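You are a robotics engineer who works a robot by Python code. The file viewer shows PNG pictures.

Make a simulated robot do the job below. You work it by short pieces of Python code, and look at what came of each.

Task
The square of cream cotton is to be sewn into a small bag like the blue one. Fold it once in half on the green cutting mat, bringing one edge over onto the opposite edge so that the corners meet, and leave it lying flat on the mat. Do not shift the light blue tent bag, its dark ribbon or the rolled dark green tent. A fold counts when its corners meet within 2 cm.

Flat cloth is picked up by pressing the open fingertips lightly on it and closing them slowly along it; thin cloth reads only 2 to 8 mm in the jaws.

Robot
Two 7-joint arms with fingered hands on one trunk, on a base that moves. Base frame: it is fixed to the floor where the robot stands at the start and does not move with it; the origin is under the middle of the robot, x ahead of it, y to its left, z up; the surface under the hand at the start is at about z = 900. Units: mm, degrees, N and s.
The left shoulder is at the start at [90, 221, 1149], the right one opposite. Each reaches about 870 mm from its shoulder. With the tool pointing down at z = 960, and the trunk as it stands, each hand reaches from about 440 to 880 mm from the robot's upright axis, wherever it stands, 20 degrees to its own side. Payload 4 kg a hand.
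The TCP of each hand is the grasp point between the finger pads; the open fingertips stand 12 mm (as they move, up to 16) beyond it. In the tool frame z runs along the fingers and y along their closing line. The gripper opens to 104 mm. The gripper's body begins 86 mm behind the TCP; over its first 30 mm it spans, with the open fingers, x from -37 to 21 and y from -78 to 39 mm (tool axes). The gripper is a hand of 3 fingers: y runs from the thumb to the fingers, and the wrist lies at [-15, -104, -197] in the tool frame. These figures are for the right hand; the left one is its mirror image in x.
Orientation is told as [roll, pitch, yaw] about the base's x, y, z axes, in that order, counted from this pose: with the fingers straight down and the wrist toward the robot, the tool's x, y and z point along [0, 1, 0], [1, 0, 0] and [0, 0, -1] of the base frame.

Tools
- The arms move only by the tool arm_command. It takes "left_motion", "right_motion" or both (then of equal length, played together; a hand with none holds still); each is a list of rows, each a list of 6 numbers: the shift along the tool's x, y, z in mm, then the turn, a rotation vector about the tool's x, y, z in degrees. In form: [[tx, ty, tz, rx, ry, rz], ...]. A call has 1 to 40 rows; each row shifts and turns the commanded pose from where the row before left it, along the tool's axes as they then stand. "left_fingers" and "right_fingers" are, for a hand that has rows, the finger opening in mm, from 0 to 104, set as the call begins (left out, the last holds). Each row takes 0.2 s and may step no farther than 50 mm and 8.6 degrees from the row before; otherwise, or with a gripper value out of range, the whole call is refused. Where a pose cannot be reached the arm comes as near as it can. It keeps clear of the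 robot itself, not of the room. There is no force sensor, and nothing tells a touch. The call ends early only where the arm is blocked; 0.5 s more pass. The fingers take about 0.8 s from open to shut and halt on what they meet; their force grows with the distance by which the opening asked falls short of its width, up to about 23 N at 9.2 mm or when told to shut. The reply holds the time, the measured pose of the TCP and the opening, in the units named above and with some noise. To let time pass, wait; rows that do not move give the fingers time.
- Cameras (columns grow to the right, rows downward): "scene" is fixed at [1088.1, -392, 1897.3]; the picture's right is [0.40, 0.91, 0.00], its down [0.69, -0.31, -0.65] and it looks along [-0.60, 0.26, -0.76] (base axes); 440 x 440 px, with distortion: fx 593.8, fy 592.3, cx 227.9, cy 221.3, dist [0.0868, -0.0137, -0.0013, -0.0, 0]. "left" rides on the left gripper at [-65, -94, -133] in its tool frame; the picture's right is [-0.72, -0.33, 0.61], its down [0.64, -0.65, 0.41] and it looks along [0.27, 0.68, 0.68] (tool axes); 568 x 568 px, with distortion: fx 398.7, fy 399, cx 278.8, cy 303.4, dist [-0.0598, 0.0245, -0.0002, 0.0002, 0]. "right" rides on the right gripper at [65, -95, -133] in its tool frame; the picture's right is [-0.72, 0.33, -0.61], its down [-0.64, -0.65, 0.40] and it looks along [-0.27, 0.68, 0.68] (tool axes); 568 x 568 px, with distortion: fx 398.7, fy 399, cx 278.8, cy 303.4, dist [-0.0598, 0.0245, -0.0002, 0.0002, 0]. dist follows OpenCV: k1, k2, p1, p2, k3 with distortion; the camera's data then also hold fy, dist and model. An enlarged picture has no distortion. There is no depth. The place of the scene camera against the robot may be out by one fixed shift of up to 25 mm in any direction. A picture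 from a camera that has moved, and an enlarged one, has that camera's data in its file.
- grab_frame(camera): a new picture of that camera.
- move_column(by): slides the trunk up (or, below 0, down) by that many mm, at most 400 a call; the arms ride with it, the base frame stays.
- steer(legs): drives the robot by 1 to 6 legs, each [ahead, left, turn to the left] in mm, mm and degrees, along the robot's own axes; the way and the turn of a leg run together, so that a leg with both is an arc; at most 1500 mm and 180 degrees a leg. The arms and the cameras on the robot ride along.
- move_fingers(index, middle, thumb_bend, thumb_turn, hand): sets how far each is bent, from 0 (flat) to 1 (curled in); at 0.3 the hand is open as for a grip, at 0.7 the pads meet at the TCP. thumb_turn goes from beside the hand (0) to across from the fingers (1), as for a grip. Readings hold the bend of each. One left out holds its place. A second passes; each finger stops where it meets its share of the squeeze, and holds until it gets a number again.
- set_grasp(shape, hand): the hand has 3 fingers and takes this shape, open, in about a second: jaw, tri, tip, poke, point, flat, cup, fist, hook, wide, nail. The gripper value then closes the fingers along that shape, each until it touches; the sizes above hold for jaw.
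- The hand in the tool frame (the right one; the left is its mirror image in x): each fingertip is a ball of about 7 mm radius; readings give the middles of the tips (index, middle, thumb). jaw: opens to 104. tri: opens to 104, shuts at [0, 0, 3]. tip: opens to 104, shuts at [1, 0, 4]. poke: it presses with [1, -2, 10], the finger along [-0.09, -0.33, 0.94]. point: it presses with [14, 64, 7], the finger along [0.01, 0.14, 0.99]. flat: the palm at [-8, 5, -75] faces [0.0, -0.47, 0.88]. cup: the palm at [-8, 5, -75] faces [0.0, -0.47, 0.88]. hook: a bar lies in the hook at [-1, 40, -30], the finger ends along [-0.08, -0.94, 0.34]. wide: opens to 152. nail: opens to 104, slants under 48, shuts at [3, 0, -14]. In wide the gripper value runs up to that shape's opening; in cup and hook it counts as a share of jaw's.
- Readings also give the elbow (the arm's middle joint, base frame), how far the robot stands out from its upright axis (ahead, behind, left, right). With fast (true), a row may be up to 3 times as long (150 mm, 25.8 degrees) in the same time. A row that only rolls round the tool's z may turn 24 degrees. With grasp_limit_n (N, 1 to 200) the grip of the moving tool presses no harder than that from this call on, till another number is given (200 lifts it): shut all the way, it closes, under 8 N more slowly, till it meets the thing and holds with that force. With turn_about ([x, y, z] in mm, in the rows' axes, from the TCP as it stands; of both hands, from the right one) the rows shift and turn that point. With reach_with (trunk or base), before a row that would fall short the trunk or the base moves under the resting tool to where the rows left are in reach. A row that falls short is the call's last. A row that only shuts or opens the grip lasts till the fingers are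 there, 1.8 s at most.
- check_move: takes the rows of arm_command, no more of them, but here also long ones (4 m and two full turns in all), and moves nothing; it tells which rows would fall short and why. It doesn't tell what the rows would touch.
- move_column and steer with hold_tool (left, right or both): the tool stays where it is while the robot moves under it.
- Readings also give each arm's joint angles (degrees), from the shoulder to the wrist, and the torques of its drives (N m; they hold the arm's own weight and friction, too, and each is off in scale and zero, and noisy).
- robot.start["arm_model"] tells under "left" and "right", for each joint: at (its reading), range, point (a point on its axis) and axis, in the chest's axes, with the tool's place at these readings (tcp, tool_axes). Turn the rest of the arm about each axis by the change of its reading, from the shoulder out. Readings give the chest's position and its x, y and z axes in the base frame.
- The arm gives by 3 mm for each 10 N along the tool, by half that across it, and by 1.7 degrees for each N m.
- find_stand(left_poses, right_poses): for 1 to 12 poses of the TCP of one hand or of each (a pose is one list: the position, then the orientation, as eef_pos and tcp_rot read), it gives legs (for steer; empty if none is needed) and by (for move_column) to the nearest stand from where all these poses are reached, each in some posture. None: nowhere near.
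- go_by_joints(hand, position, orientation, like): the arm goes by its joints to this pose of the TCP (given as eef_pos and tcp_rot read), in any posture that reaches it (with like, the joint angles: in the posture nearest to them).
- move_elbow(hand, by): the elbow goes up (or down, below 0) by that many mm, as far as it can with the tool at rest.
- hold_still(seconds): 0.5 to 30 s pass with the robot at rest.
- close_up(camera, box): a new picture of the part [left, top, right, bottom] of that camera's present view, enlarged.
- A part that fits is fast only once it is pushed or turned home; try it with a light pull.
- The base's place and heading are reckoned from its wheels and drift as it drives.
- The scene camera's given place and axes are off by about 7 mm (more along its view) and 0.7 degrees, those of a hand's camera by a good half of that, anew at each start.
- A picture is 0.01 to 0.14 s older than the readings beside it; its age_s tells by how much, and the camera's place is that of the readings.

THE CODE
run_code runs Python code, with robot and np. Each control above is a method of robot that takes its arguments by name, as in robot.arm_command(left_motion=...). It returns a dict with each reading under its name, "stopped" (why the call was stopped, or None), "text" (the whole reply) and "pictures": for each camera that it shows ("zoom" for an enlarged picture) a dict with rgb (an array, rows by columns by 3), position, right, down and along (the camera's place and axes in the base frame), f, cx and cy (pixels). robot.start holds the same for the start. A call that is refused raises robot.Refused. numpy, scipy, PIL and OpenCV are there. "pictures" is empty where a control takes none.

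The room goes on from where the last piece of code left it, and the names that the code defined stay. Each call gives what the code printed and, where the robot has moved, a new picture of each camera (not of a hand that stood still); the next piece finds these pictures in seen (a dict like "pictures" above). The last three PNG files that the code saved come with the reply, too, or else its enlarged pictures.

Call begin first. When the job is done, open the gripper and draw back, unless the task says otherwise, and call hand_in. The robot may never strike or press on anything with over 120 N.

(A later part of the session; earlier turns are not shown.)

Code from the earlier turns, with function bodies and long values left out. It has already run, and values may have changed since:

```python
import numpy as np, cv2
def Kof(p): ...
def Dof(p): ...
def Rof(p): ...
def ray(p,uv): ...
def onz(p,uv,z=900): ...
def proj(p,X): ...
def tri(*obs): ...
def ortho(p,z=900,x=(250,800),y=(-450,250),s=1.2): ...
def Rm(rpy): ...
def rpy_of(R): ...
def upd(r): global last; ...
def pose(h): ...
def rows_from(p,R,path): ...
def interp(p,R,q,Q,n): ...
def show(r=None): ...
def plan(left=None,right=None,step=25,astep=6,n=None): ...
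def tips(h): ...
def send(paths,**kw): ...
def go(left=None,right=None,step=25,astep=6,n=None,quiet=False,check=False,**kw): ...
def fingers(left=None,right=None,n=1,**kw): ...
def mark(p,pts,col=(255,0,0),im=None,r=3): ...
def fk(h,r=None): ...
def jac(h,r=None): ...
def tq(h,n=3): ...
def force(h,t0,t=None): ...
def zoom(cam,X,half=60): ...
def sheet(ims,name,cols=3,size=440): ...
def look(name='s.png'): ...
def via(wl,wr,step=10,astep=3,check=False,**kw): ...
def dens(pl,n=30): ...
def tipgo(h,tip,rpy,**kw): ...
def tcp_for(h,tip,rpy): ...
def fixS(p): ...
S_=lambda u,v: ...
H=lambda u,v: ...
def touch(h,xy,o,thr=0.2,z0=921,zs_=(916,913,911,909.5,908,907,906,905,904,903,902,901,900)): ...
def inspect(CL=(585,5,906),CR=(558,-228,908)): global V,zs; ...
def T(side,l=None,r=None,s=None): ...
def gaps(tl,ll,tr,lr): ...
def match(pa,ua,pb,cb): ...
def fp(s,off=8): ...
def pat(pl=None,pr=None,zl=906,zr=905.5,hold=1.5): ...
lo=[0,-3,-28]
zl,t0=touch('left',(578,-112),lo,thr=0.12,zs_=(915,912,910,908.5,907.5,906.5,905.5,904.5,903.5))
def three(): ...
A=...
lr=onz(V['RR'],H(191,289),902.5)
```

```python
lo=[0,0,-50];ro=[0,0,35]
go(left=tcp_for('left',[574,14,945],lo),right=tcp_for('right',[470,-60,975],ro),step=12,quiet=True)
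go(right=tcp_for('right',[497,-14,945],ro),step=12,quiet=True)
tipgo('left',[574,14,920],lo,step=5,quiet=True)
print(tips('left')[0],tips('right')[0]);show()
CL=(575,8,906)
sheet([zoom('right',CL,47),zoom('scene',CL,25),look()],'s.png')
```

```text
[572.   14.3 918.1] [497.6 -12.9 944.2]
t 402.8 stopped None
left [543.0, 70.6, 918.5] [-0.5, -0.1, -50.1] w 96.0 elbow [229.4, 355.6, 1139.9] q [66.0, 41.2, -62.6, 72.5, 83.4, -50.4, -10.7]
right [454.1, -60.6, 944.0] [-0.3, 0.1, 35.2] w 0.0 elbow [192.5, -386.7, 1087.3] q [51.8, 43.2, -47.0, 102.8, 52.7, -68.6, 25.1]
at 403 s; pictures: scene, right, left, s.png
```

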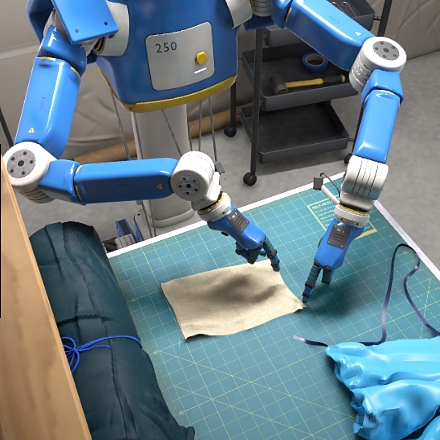

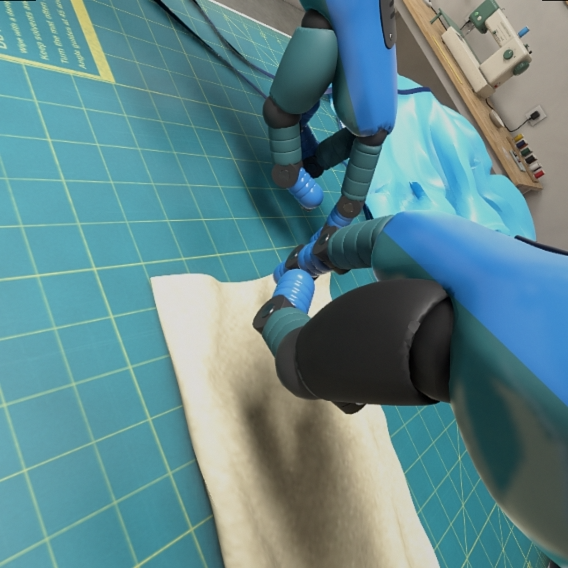

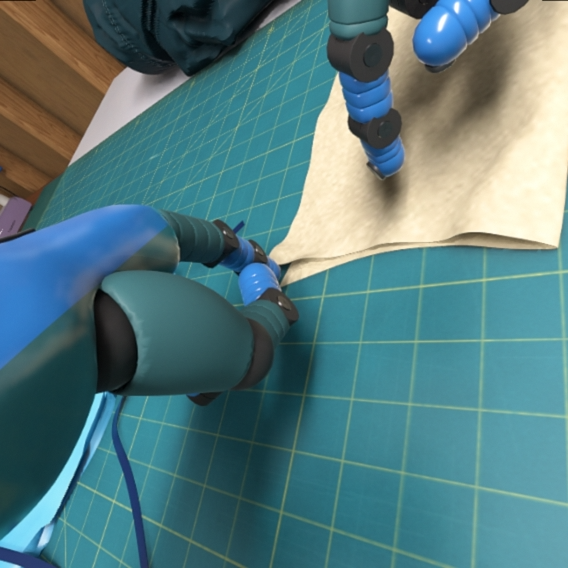

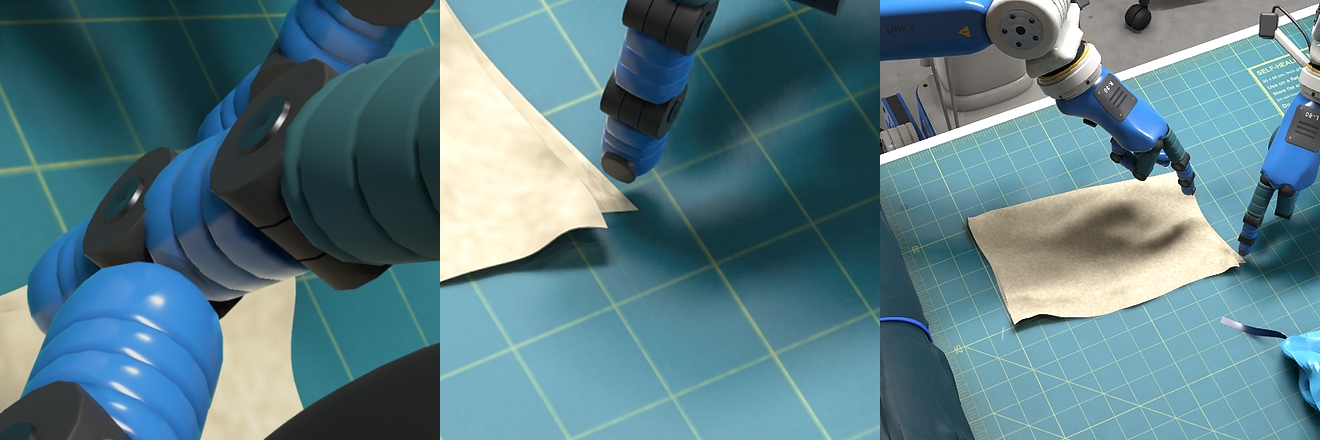

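```python
zl,t0=touch('left',(573,11.5),lo,thr=0.3,z0=920,zs_=(915,912,910,908.5,907.5,906.5,905.5,904.5,903.5))
zr,t0r=touch('right',(497,-14),ro,thr=0.1,zs_=(915,912,910.5,909.5,908.7,908,907.3,906.6,906,905))
CR=(548,-222,908)
def three(): return [fixS(zoom('scene',CL,25)),fixS(zoom('scene',CR,25)),zoom('left',[520,0,905],130)]
A=three()
for x in (493,489):
    tipgo('right',[x,-14,zr],ro,step=1,quiet=True);print(tips('right')[0],force('right',t0r))
    A+=three()
sheet(A,'s.png')
```

```text
left touch cmd z 906.5 tip [572.4  10.3 908.3] [-0.16, -0.47, -0.01] [-0.   0.1  4.7]
right touch cmd z 908 tip [498.2 -13.1 909.7] [0.08, -0.14, -0.01] [-0.1 -0.3  2.2]
[494.2 -15.  909.2] [0.7 0.1 1.5]
[489.6 -12.9 908.2] [ 0.6 -0.7  3.6]
at 419 s; pictures: scene, right, left, s.png
```

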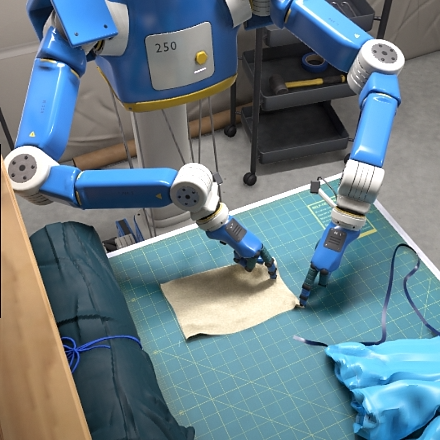

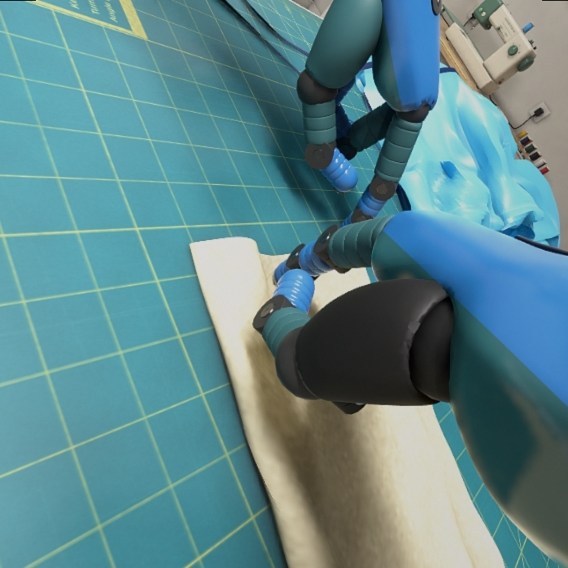

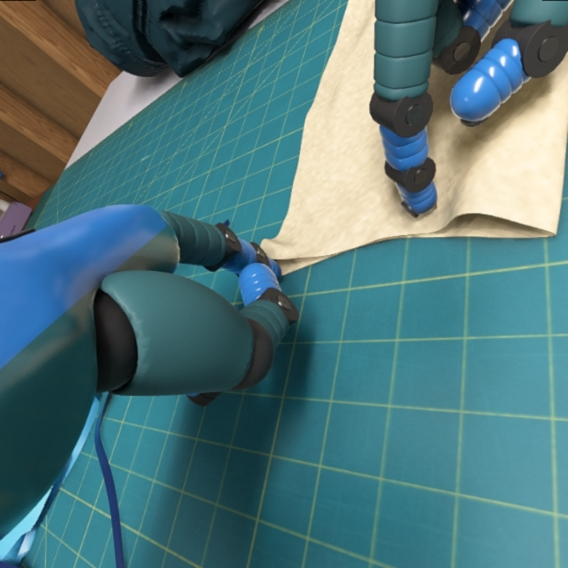

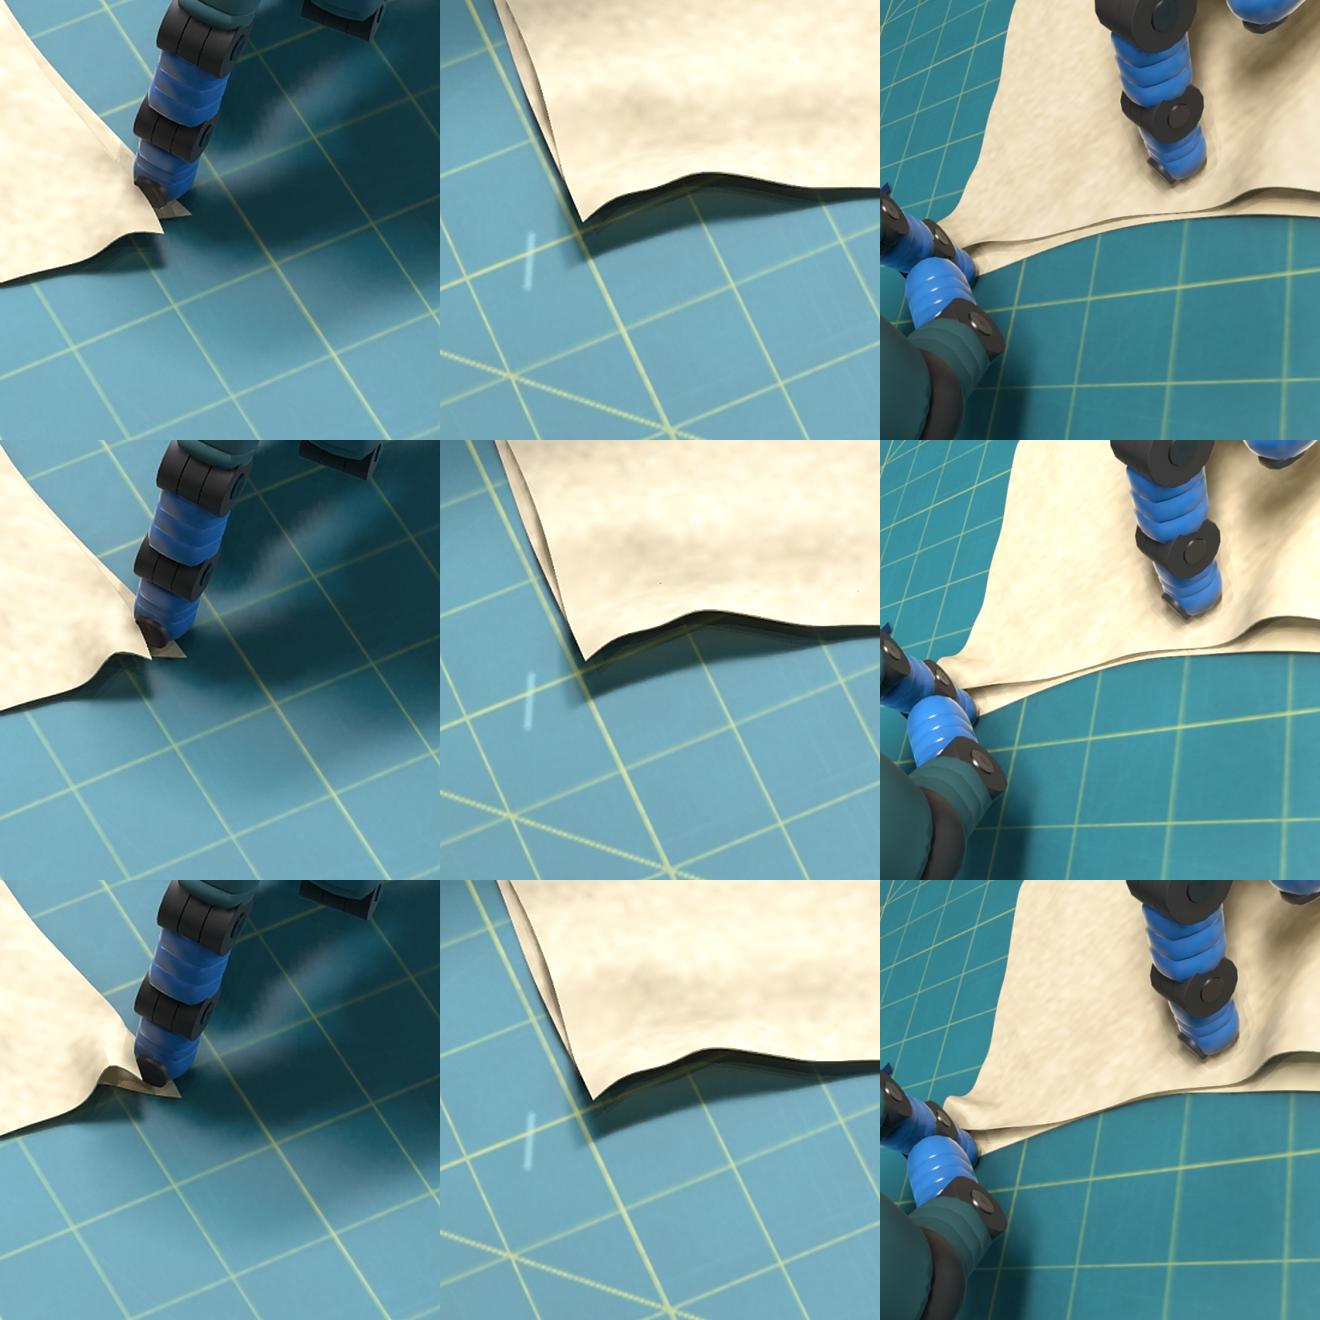

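```python
tipgo('left',[573,12.5,912],lo,step=2,quiet=True)
tipgo('left',[571,24,922],lo,step=2,quiet=True)
tipgo('left',[565,40,950],lo,step=8,quiet=True)
A=three()
tipgo('right',[489,-14,918],ro,step=2,quiet=True)
tipgo('right',[489,-20,955],ro,step=8,quiet=True)
A+=three();sheet(A,'e.png')
go(left=tcp_for('left',[520,60,985],[0,0,-35]),right=tcp_for('right',[495,-262,990],[0,0,18]),step=15,quiet=True)
inspect(CL=(578,10,906),CR=(548,-222,908))
```

```text
at 432 s; pictures: scene, right, left, e.png, o.png, s.png
```

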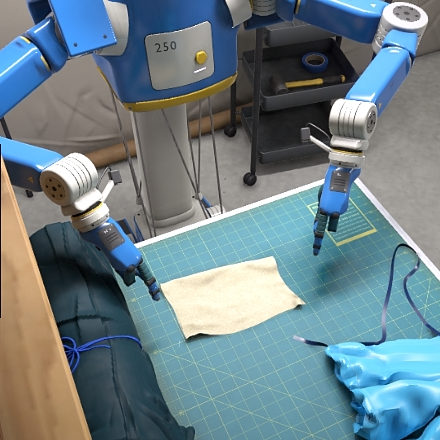

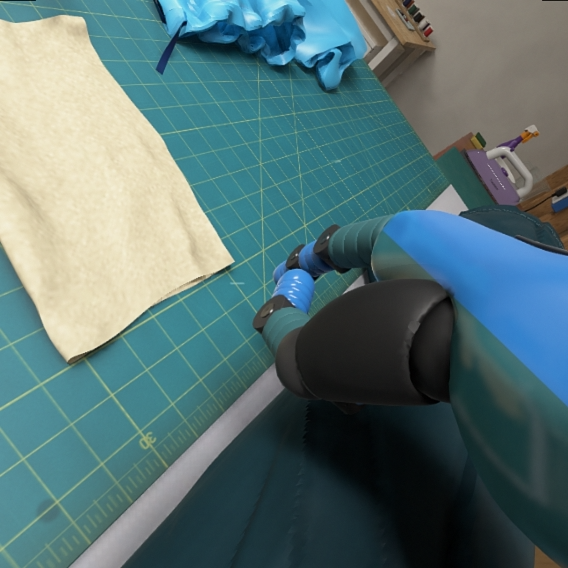

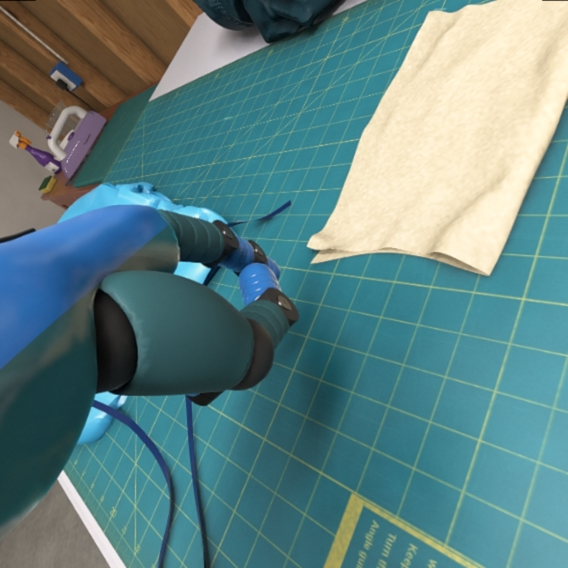

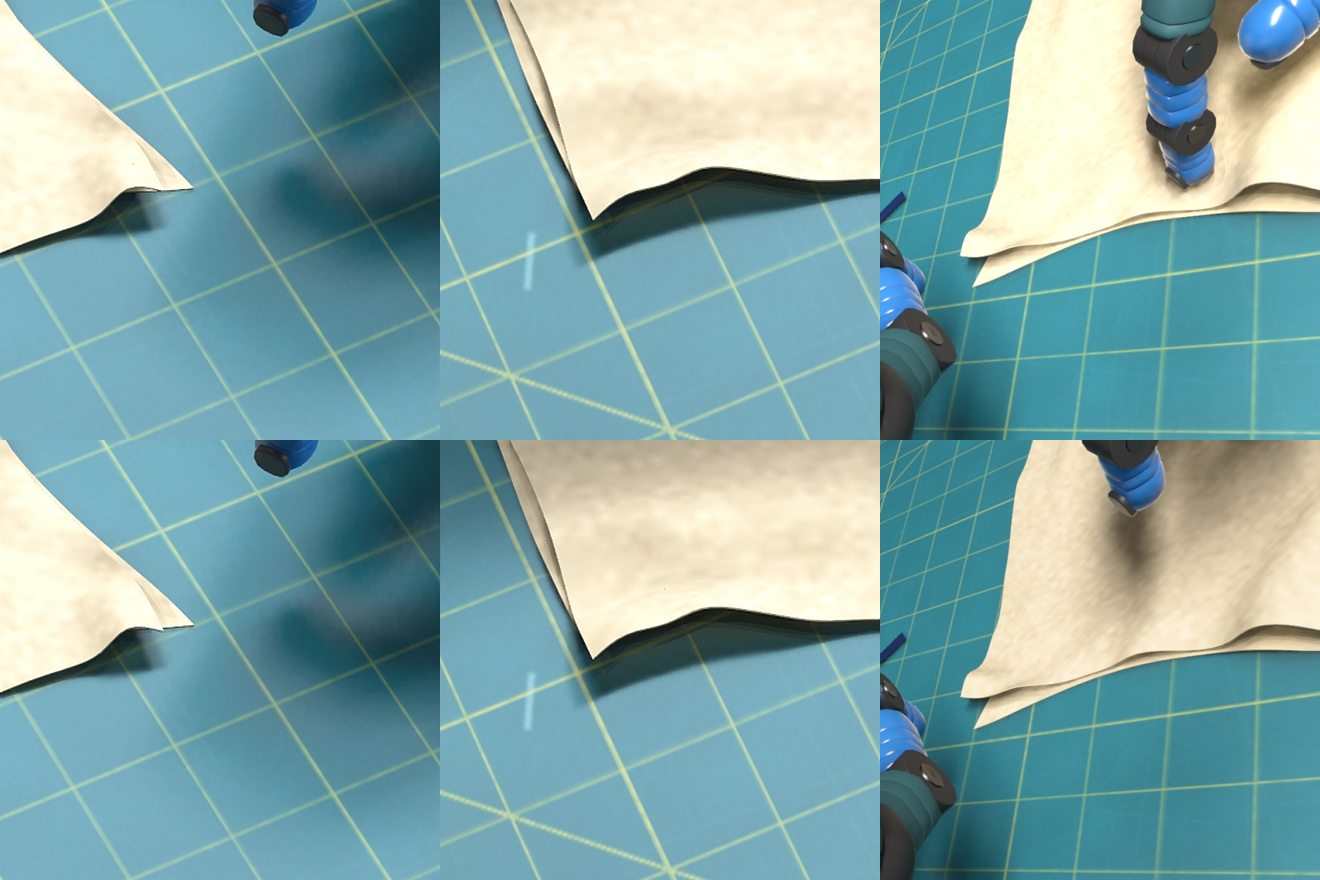

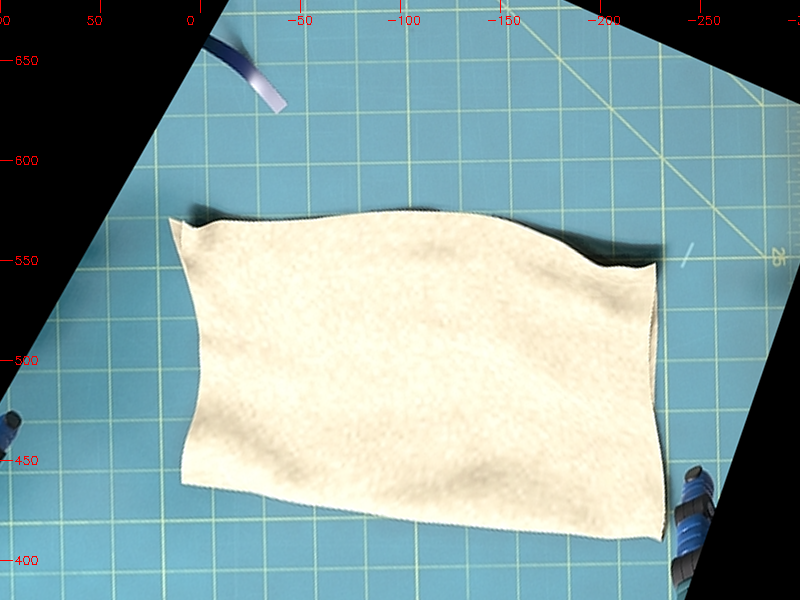

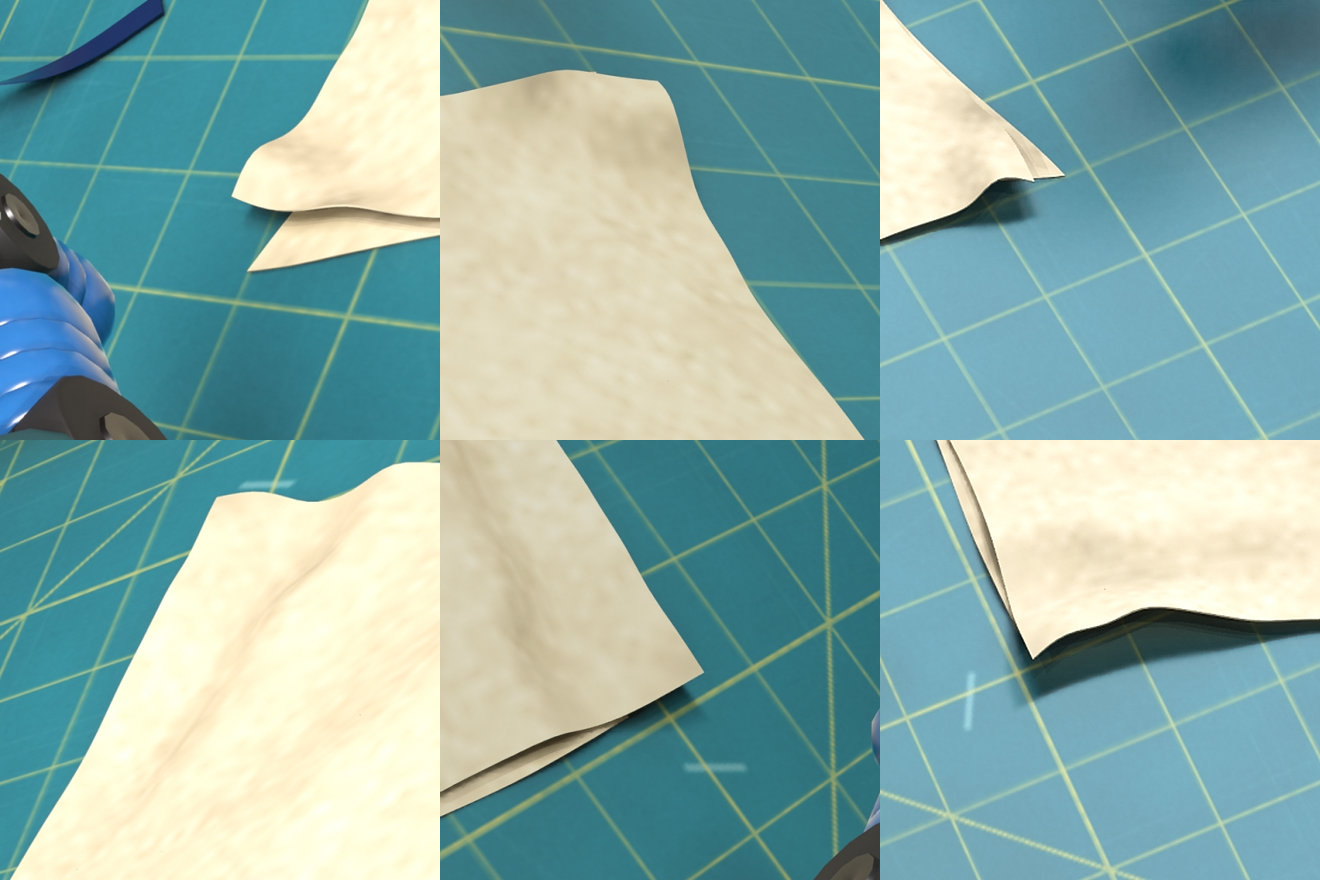

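```python
lr=onz(V['RR'],H(188,277),902.5)
gaps(T('L',l=(232,196),r=(218,81),s=(154,182)),T('L',l=(247,271),s=(186,177)),T('R',l=(217,57),r=(264,233),s=(153,219)),(lr,0))
```

```text
left top (array([573.6,   6.7, 910.4]), [0.3, 0.2, 0.3]) low (array([570.8,  17.2, 902.3]), [0.2, 0.2]) d [  2.8 -10.5   8.1] xy 10.9 3d 13.6
right top (array([ 551.5, -228.4,  911.1]), [1.1, 0.5, 0.9]) low (array([ 538.8, -226.8,  902.5]), 0) d [12.8 -1.6  8.6] xy 12.9 3d 15.5
at 432 s; pictures: none, as the robot has not moved
```

```python
ro=[0,0,15]
go(left=tcp_for('left',[520,-20,985],[0,0,-35]),right=tcp_for('right',[557,-180,945],ro),step=12,quiet=True)
zr,t0r=touch('right',(557,-180),ro,thr=0.12,zs_=(915,912,910,908.5,907.5,906.5,905.5,904.5,903.5))
def three(): return [fixS(zoom('scene',CL,25)),fixS(zoom('scene',CR,25)),zoom('left',[530,-190,905],80)]
A=three()
for x,y in ((553,-180.5),(550,-181)):
    tipgo('right',[x,y,zr],ro,step=1,quiet=True);print(tips('right')[0],force('right',t0r))
    A+=three()
sheet(A,'e.png')
tipgo('right',[550,-181,918],ro,step=2,quiet=True)
tipgo('right',[547,-183,955],ro,step=8,quiet=True)
go(left=tcp_for('left',[520,60,985],[0,0,-35]),right=tcp_for('right',[495,-262,990],[0,0,18]),step=15,quiet=True)
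inspect(CL=(578,10,906),CR=(548,-222,908))
```

```text
right touch cmd z 904.5 tip [ 558.2 -179.2  909.5] [0.08, -0.34, -0.03] [-0.2  0.1  3.6]
[ 555.2 -179.1  908.5] [1.8 0.9 4.3]
[ 552.4 -181.1  909.1] [ 1.1 -0.1  5.3]
at 450 s; pictures: scene, right, e.png, o.png, s.png
```

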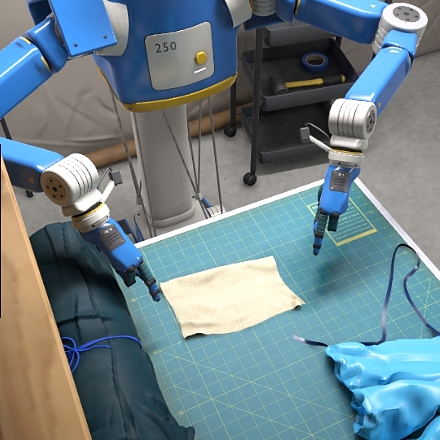

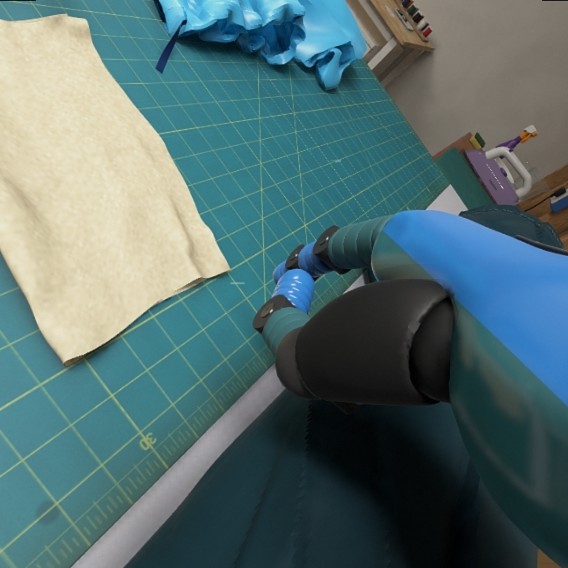

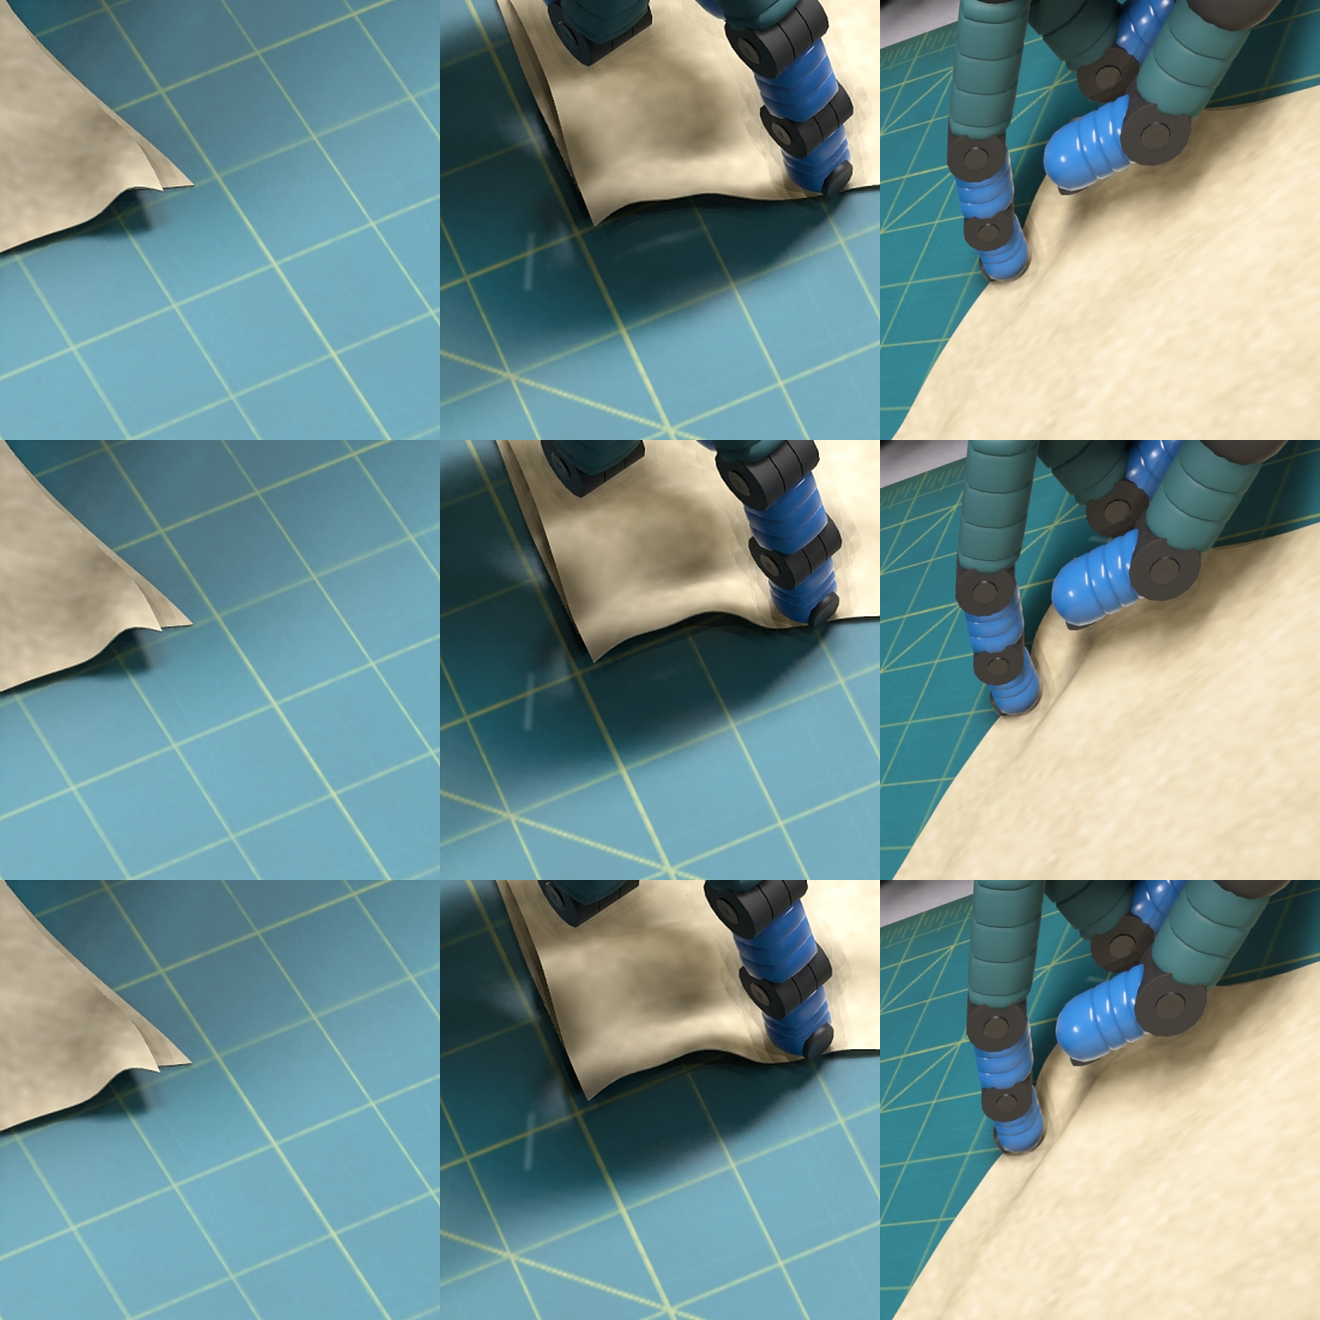

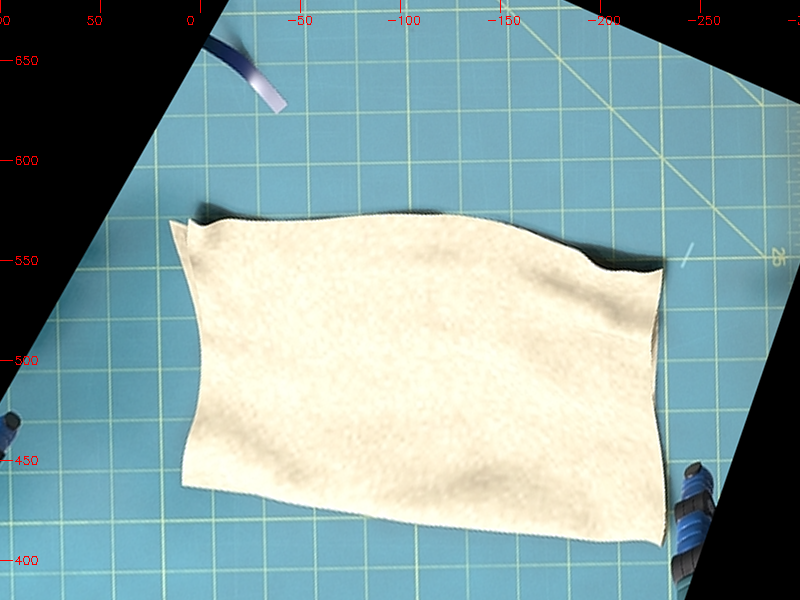

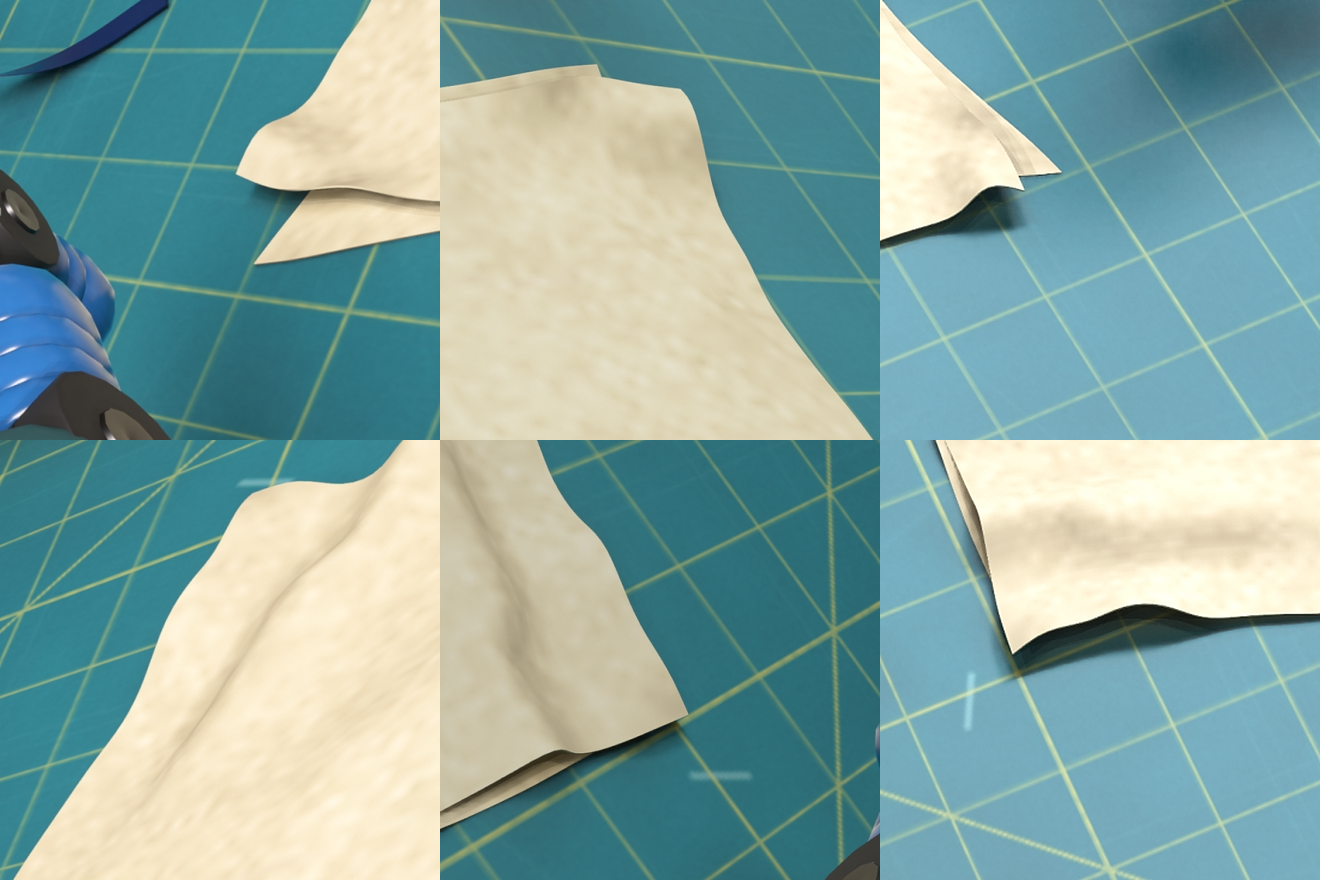

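```python
ll=T('L',l=(254,265),r=(157,65),s=(182,173))
print('lower right edge disappears at',onz(V['RR'],H(152,312),902.5),onz(V['RR'],H(0,388),902.5))
gaps(T('L',l=(236,173),r=(240,89),s=(145,190)),ll,T('R',l=(252,53),r=(248,275),s=(133,214)),(np.array([537.5,-226.5,902.5]),0))
```

```text
lower right edge disappears at [ 527.6 -228.3  902.5] [ 493.6 -226.9  902.5]
left top (array([574.9,   2.6, 911. ]), [0.4, 0.7, 0.8]) low (array([569.9,  15.9, 902.5]), [0.2, 0.6, 0.7]) d [  5.  -13.3   8.5] xy 14.2 3d 16.5
right top (array([ 546.5, -231.8,  907.5]), [1.3, 0.3, 1.2]) low (array([ 537.5, -226.5,  902.5]), 0) d [ 9.  -5.3  5. ] xy 10.5 3d 11.6
at 450 s; pictures: none, as the robot has not moved
```

```python
lo=[0,-3,-28]
go(left=tcp_for('left',[568,-105,945],lo),step=12,quiet=True)
zl,t0=touch('left',(568,-105),lo,thr=0.12,zs_=(915,912,910,908.5,907.5,906.5,905.5,904.5,903.5))
CL=(572,10,906)
def three(): return [fixS(zoom('scene',CL,25)),fixS(zoom('scene',CR,25)),zoom('right',CR,50)]
A=three()
for x,y in ((567,-102.5),(566,-100.5)):
    tipgo('left',[x,y,zl],lo,step=1,quiet=True);print(tips('left')[0],force('left',t0))
    A+=three()
sheet(A,'s.png')
```

```text
left touch cmd z 907.5 tip [ 566.2 -105.1  907.2] [-0.02, -0.06, 0.05] [-0.6  0.3  1.4]
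[ 564.7 -104.   909.6] [ 0.6 -0.6  1. ]
[ 561.  -101.8  909.1] [-0.1  0.4  1.3]
at 462 s; pictures: scene, left, s.png
```

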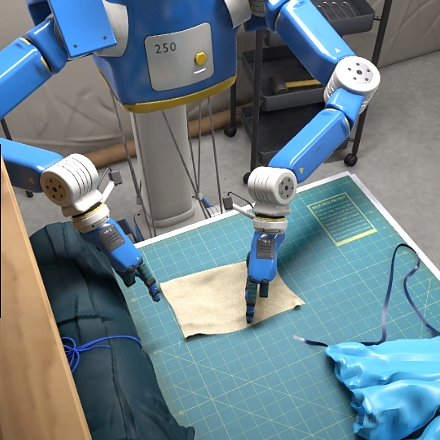

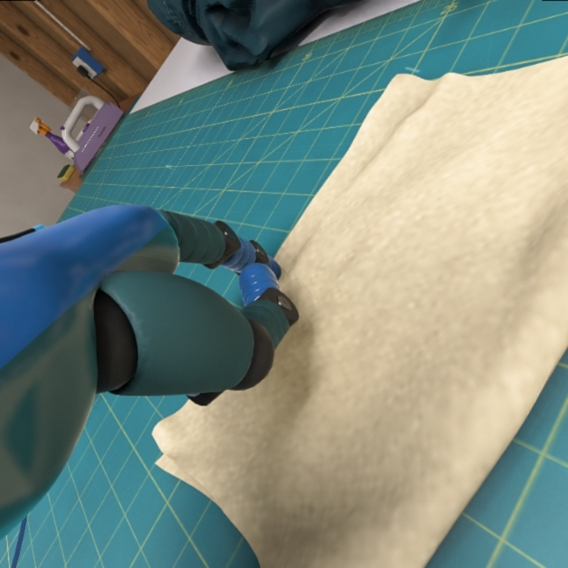

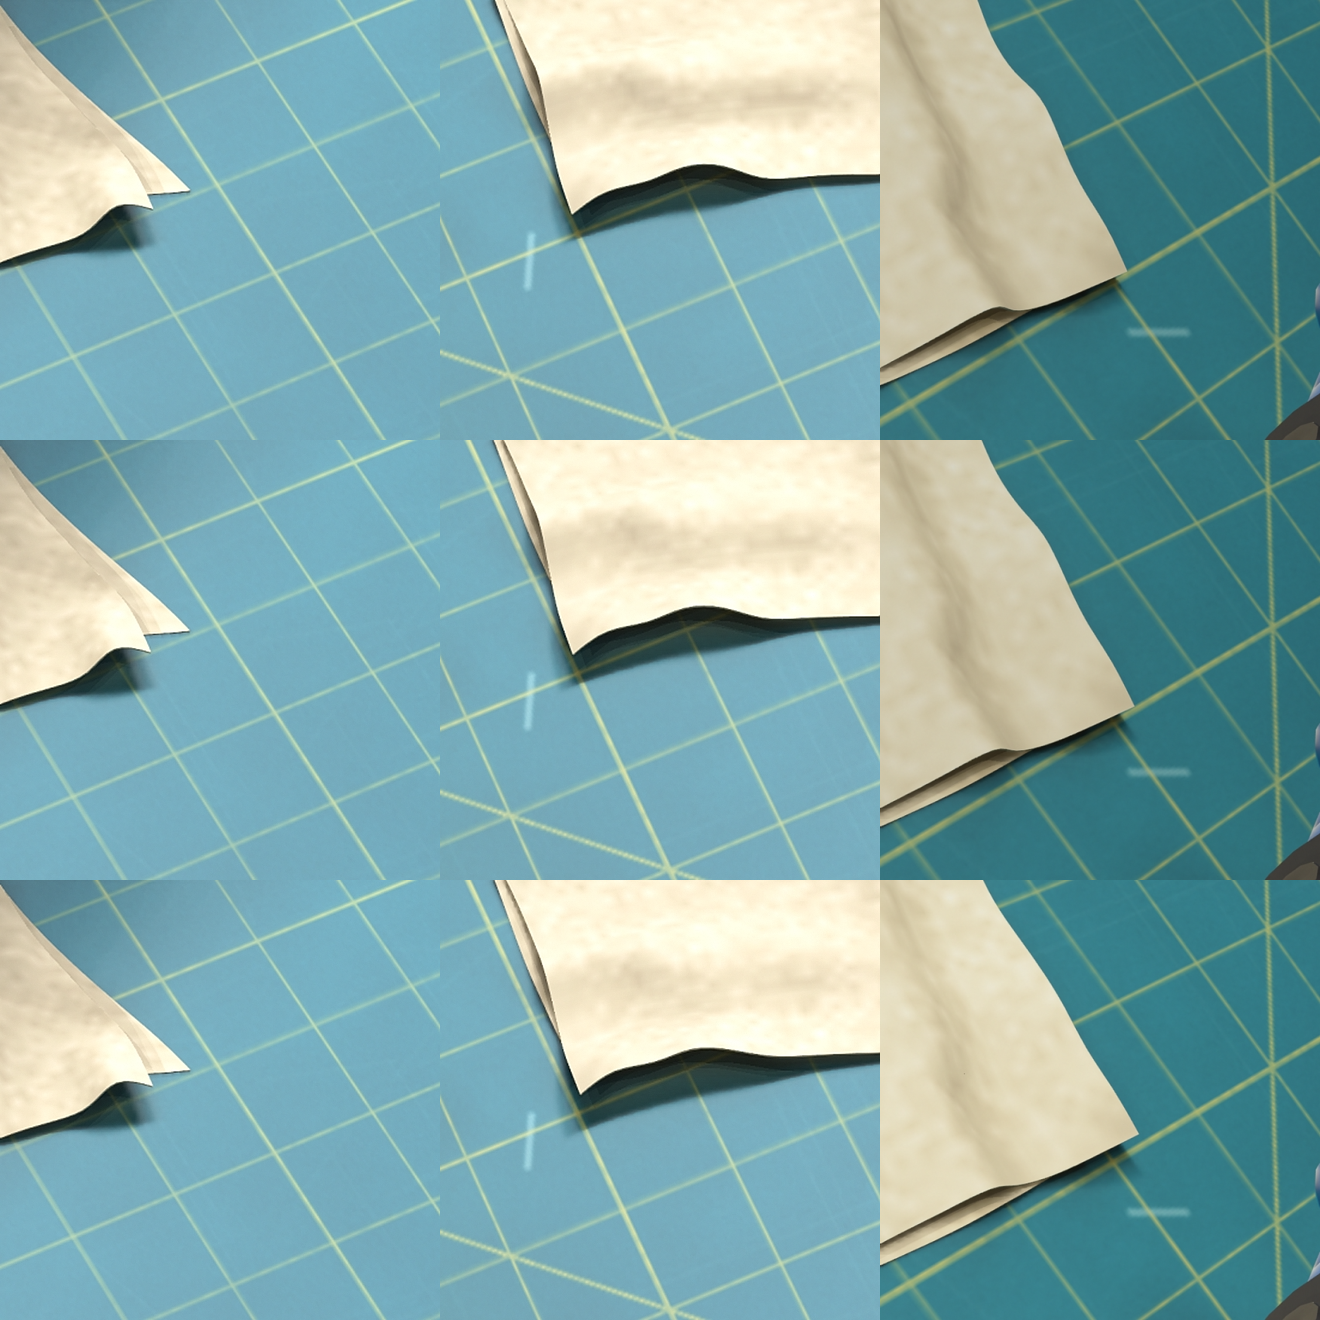

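```python
A=[]
for x,y in ((566.5,-98.5),(566.5,-96.5)):
    tipgo('left',[x,y,zl-0.5],lo,step=1,quiet=True);print(tips('left')[0],force('left',t0))
    A+=three()
sheet(A,'s.png')
```

```text
[564.5 -99.3 908.6] [ 0.4 -0.9  1. ]
[563.7 -97.8 908.7] [ 0.2 -0.6  3.4]
at 463 s; pictures: scene, left, s.png
```

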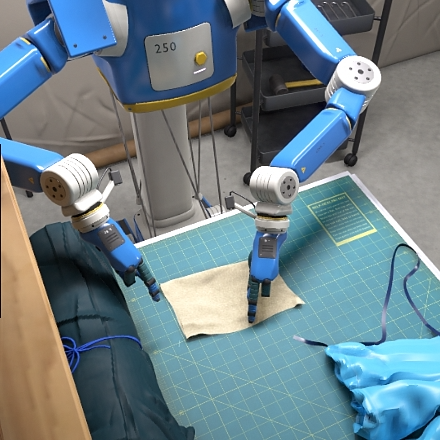

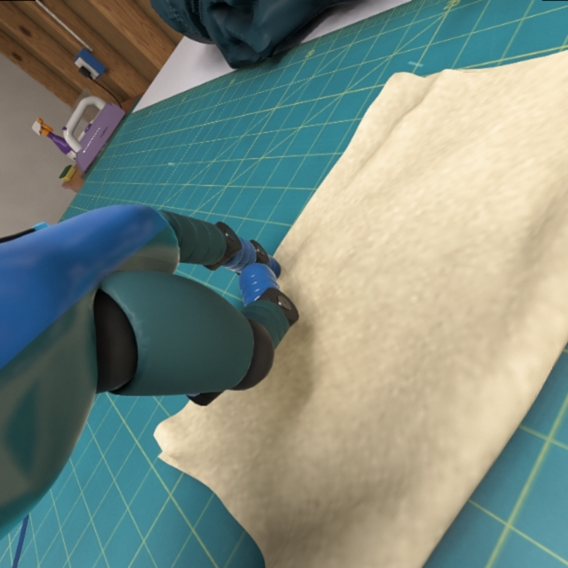

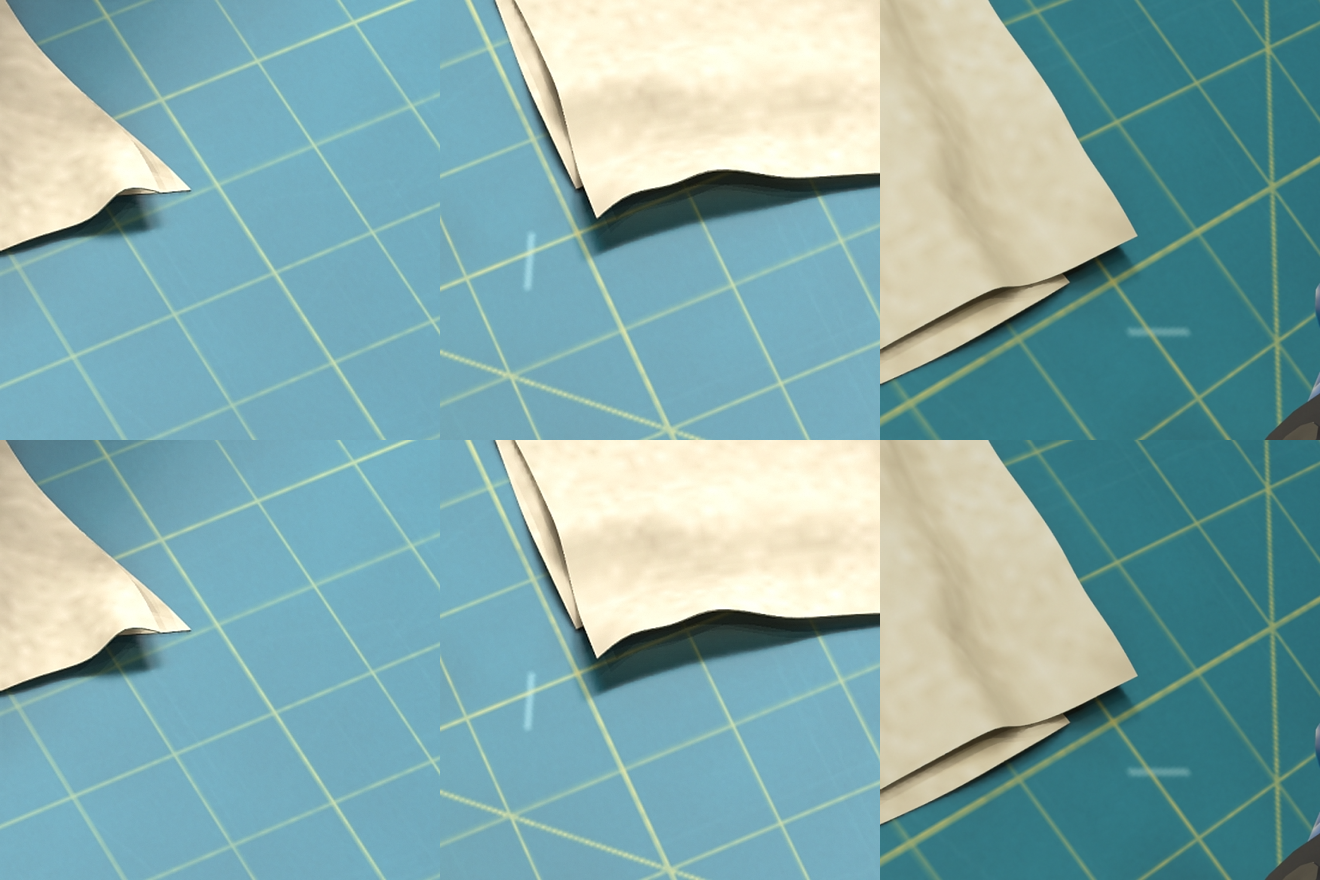

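```python
tipgo('left',[566.5,-96.5,918],lo,step=2,quiet=True)
tipgo('left',[562,-94,955],lo,step=8,quiet=True)
go(left=tcp_for('left',[520,60,985],[0,0,-35]),step=12,quiet=True)
upd(robot.hold_still(seconds=15))
inspect(CL=(572,10,906),CR=(548,-222,908))
```

```text
at 485 s; pictures: scene, left, o.png, s.png
```

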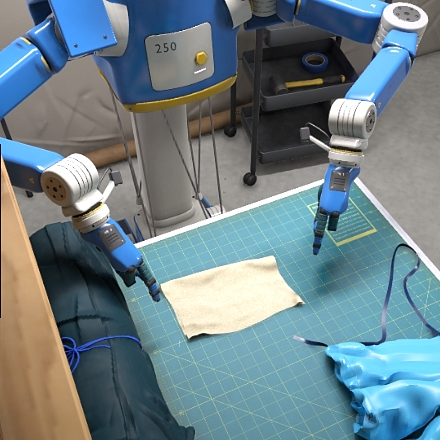

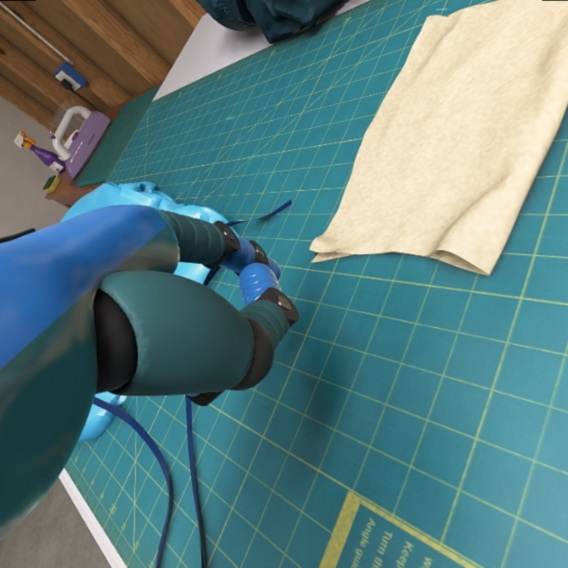

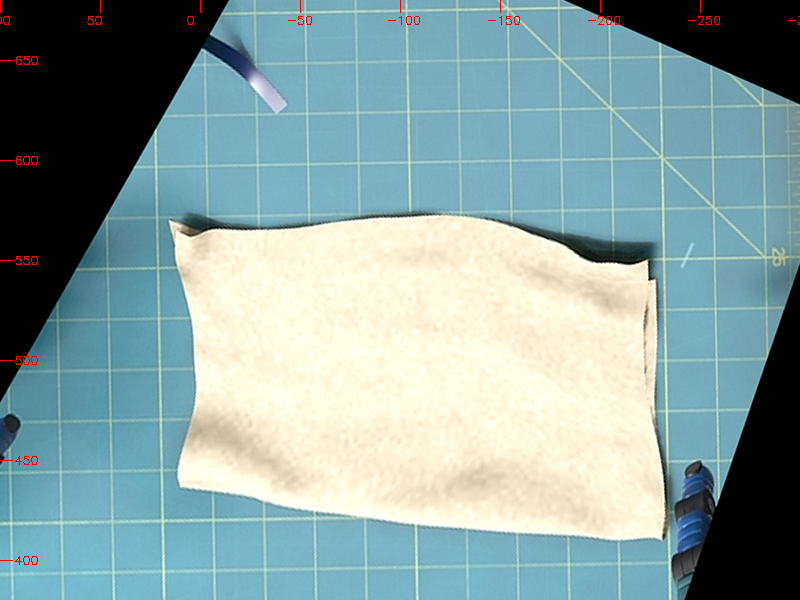

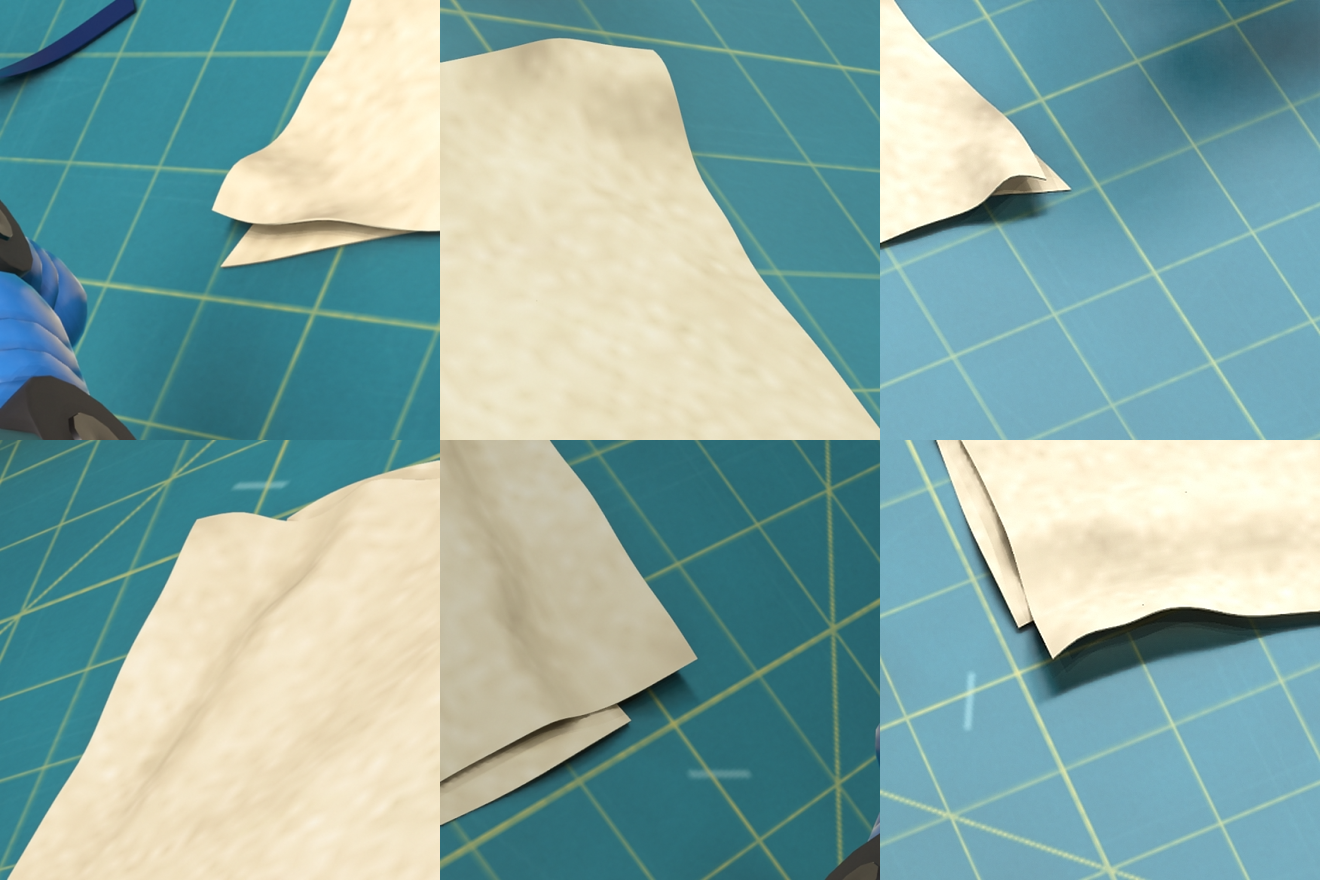

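```python
gaps(T('L',l=(212,210),r=(213,50),s=(166,179)),T('L',l=(221,267),s=(191,190)),T('R',l=(197,79),r=(257,218),s=(174,219)),T('R',r=(190,280),s=(139,189)))
```

```text
left top (array([569.6,   9.6, 910.8]), [0.9, 0.8, 0.4]) low (array([570.1,  16.8, 903.4]), [0.4, 0.4]) d [-0.5 -7.1  7.4] xy 7.1 3d 10.3
right top (array([ 553.4, -224.6,  911.1]), [1.1, 0.8, 1.0]) low (array([ 539.4, -226.8,  901.8]), [0.1, 0.1]) d [14.   2.2  9.3] xy 14.2 3d 17.0
at 485 s; pictures: none, as the robot has not moved
```

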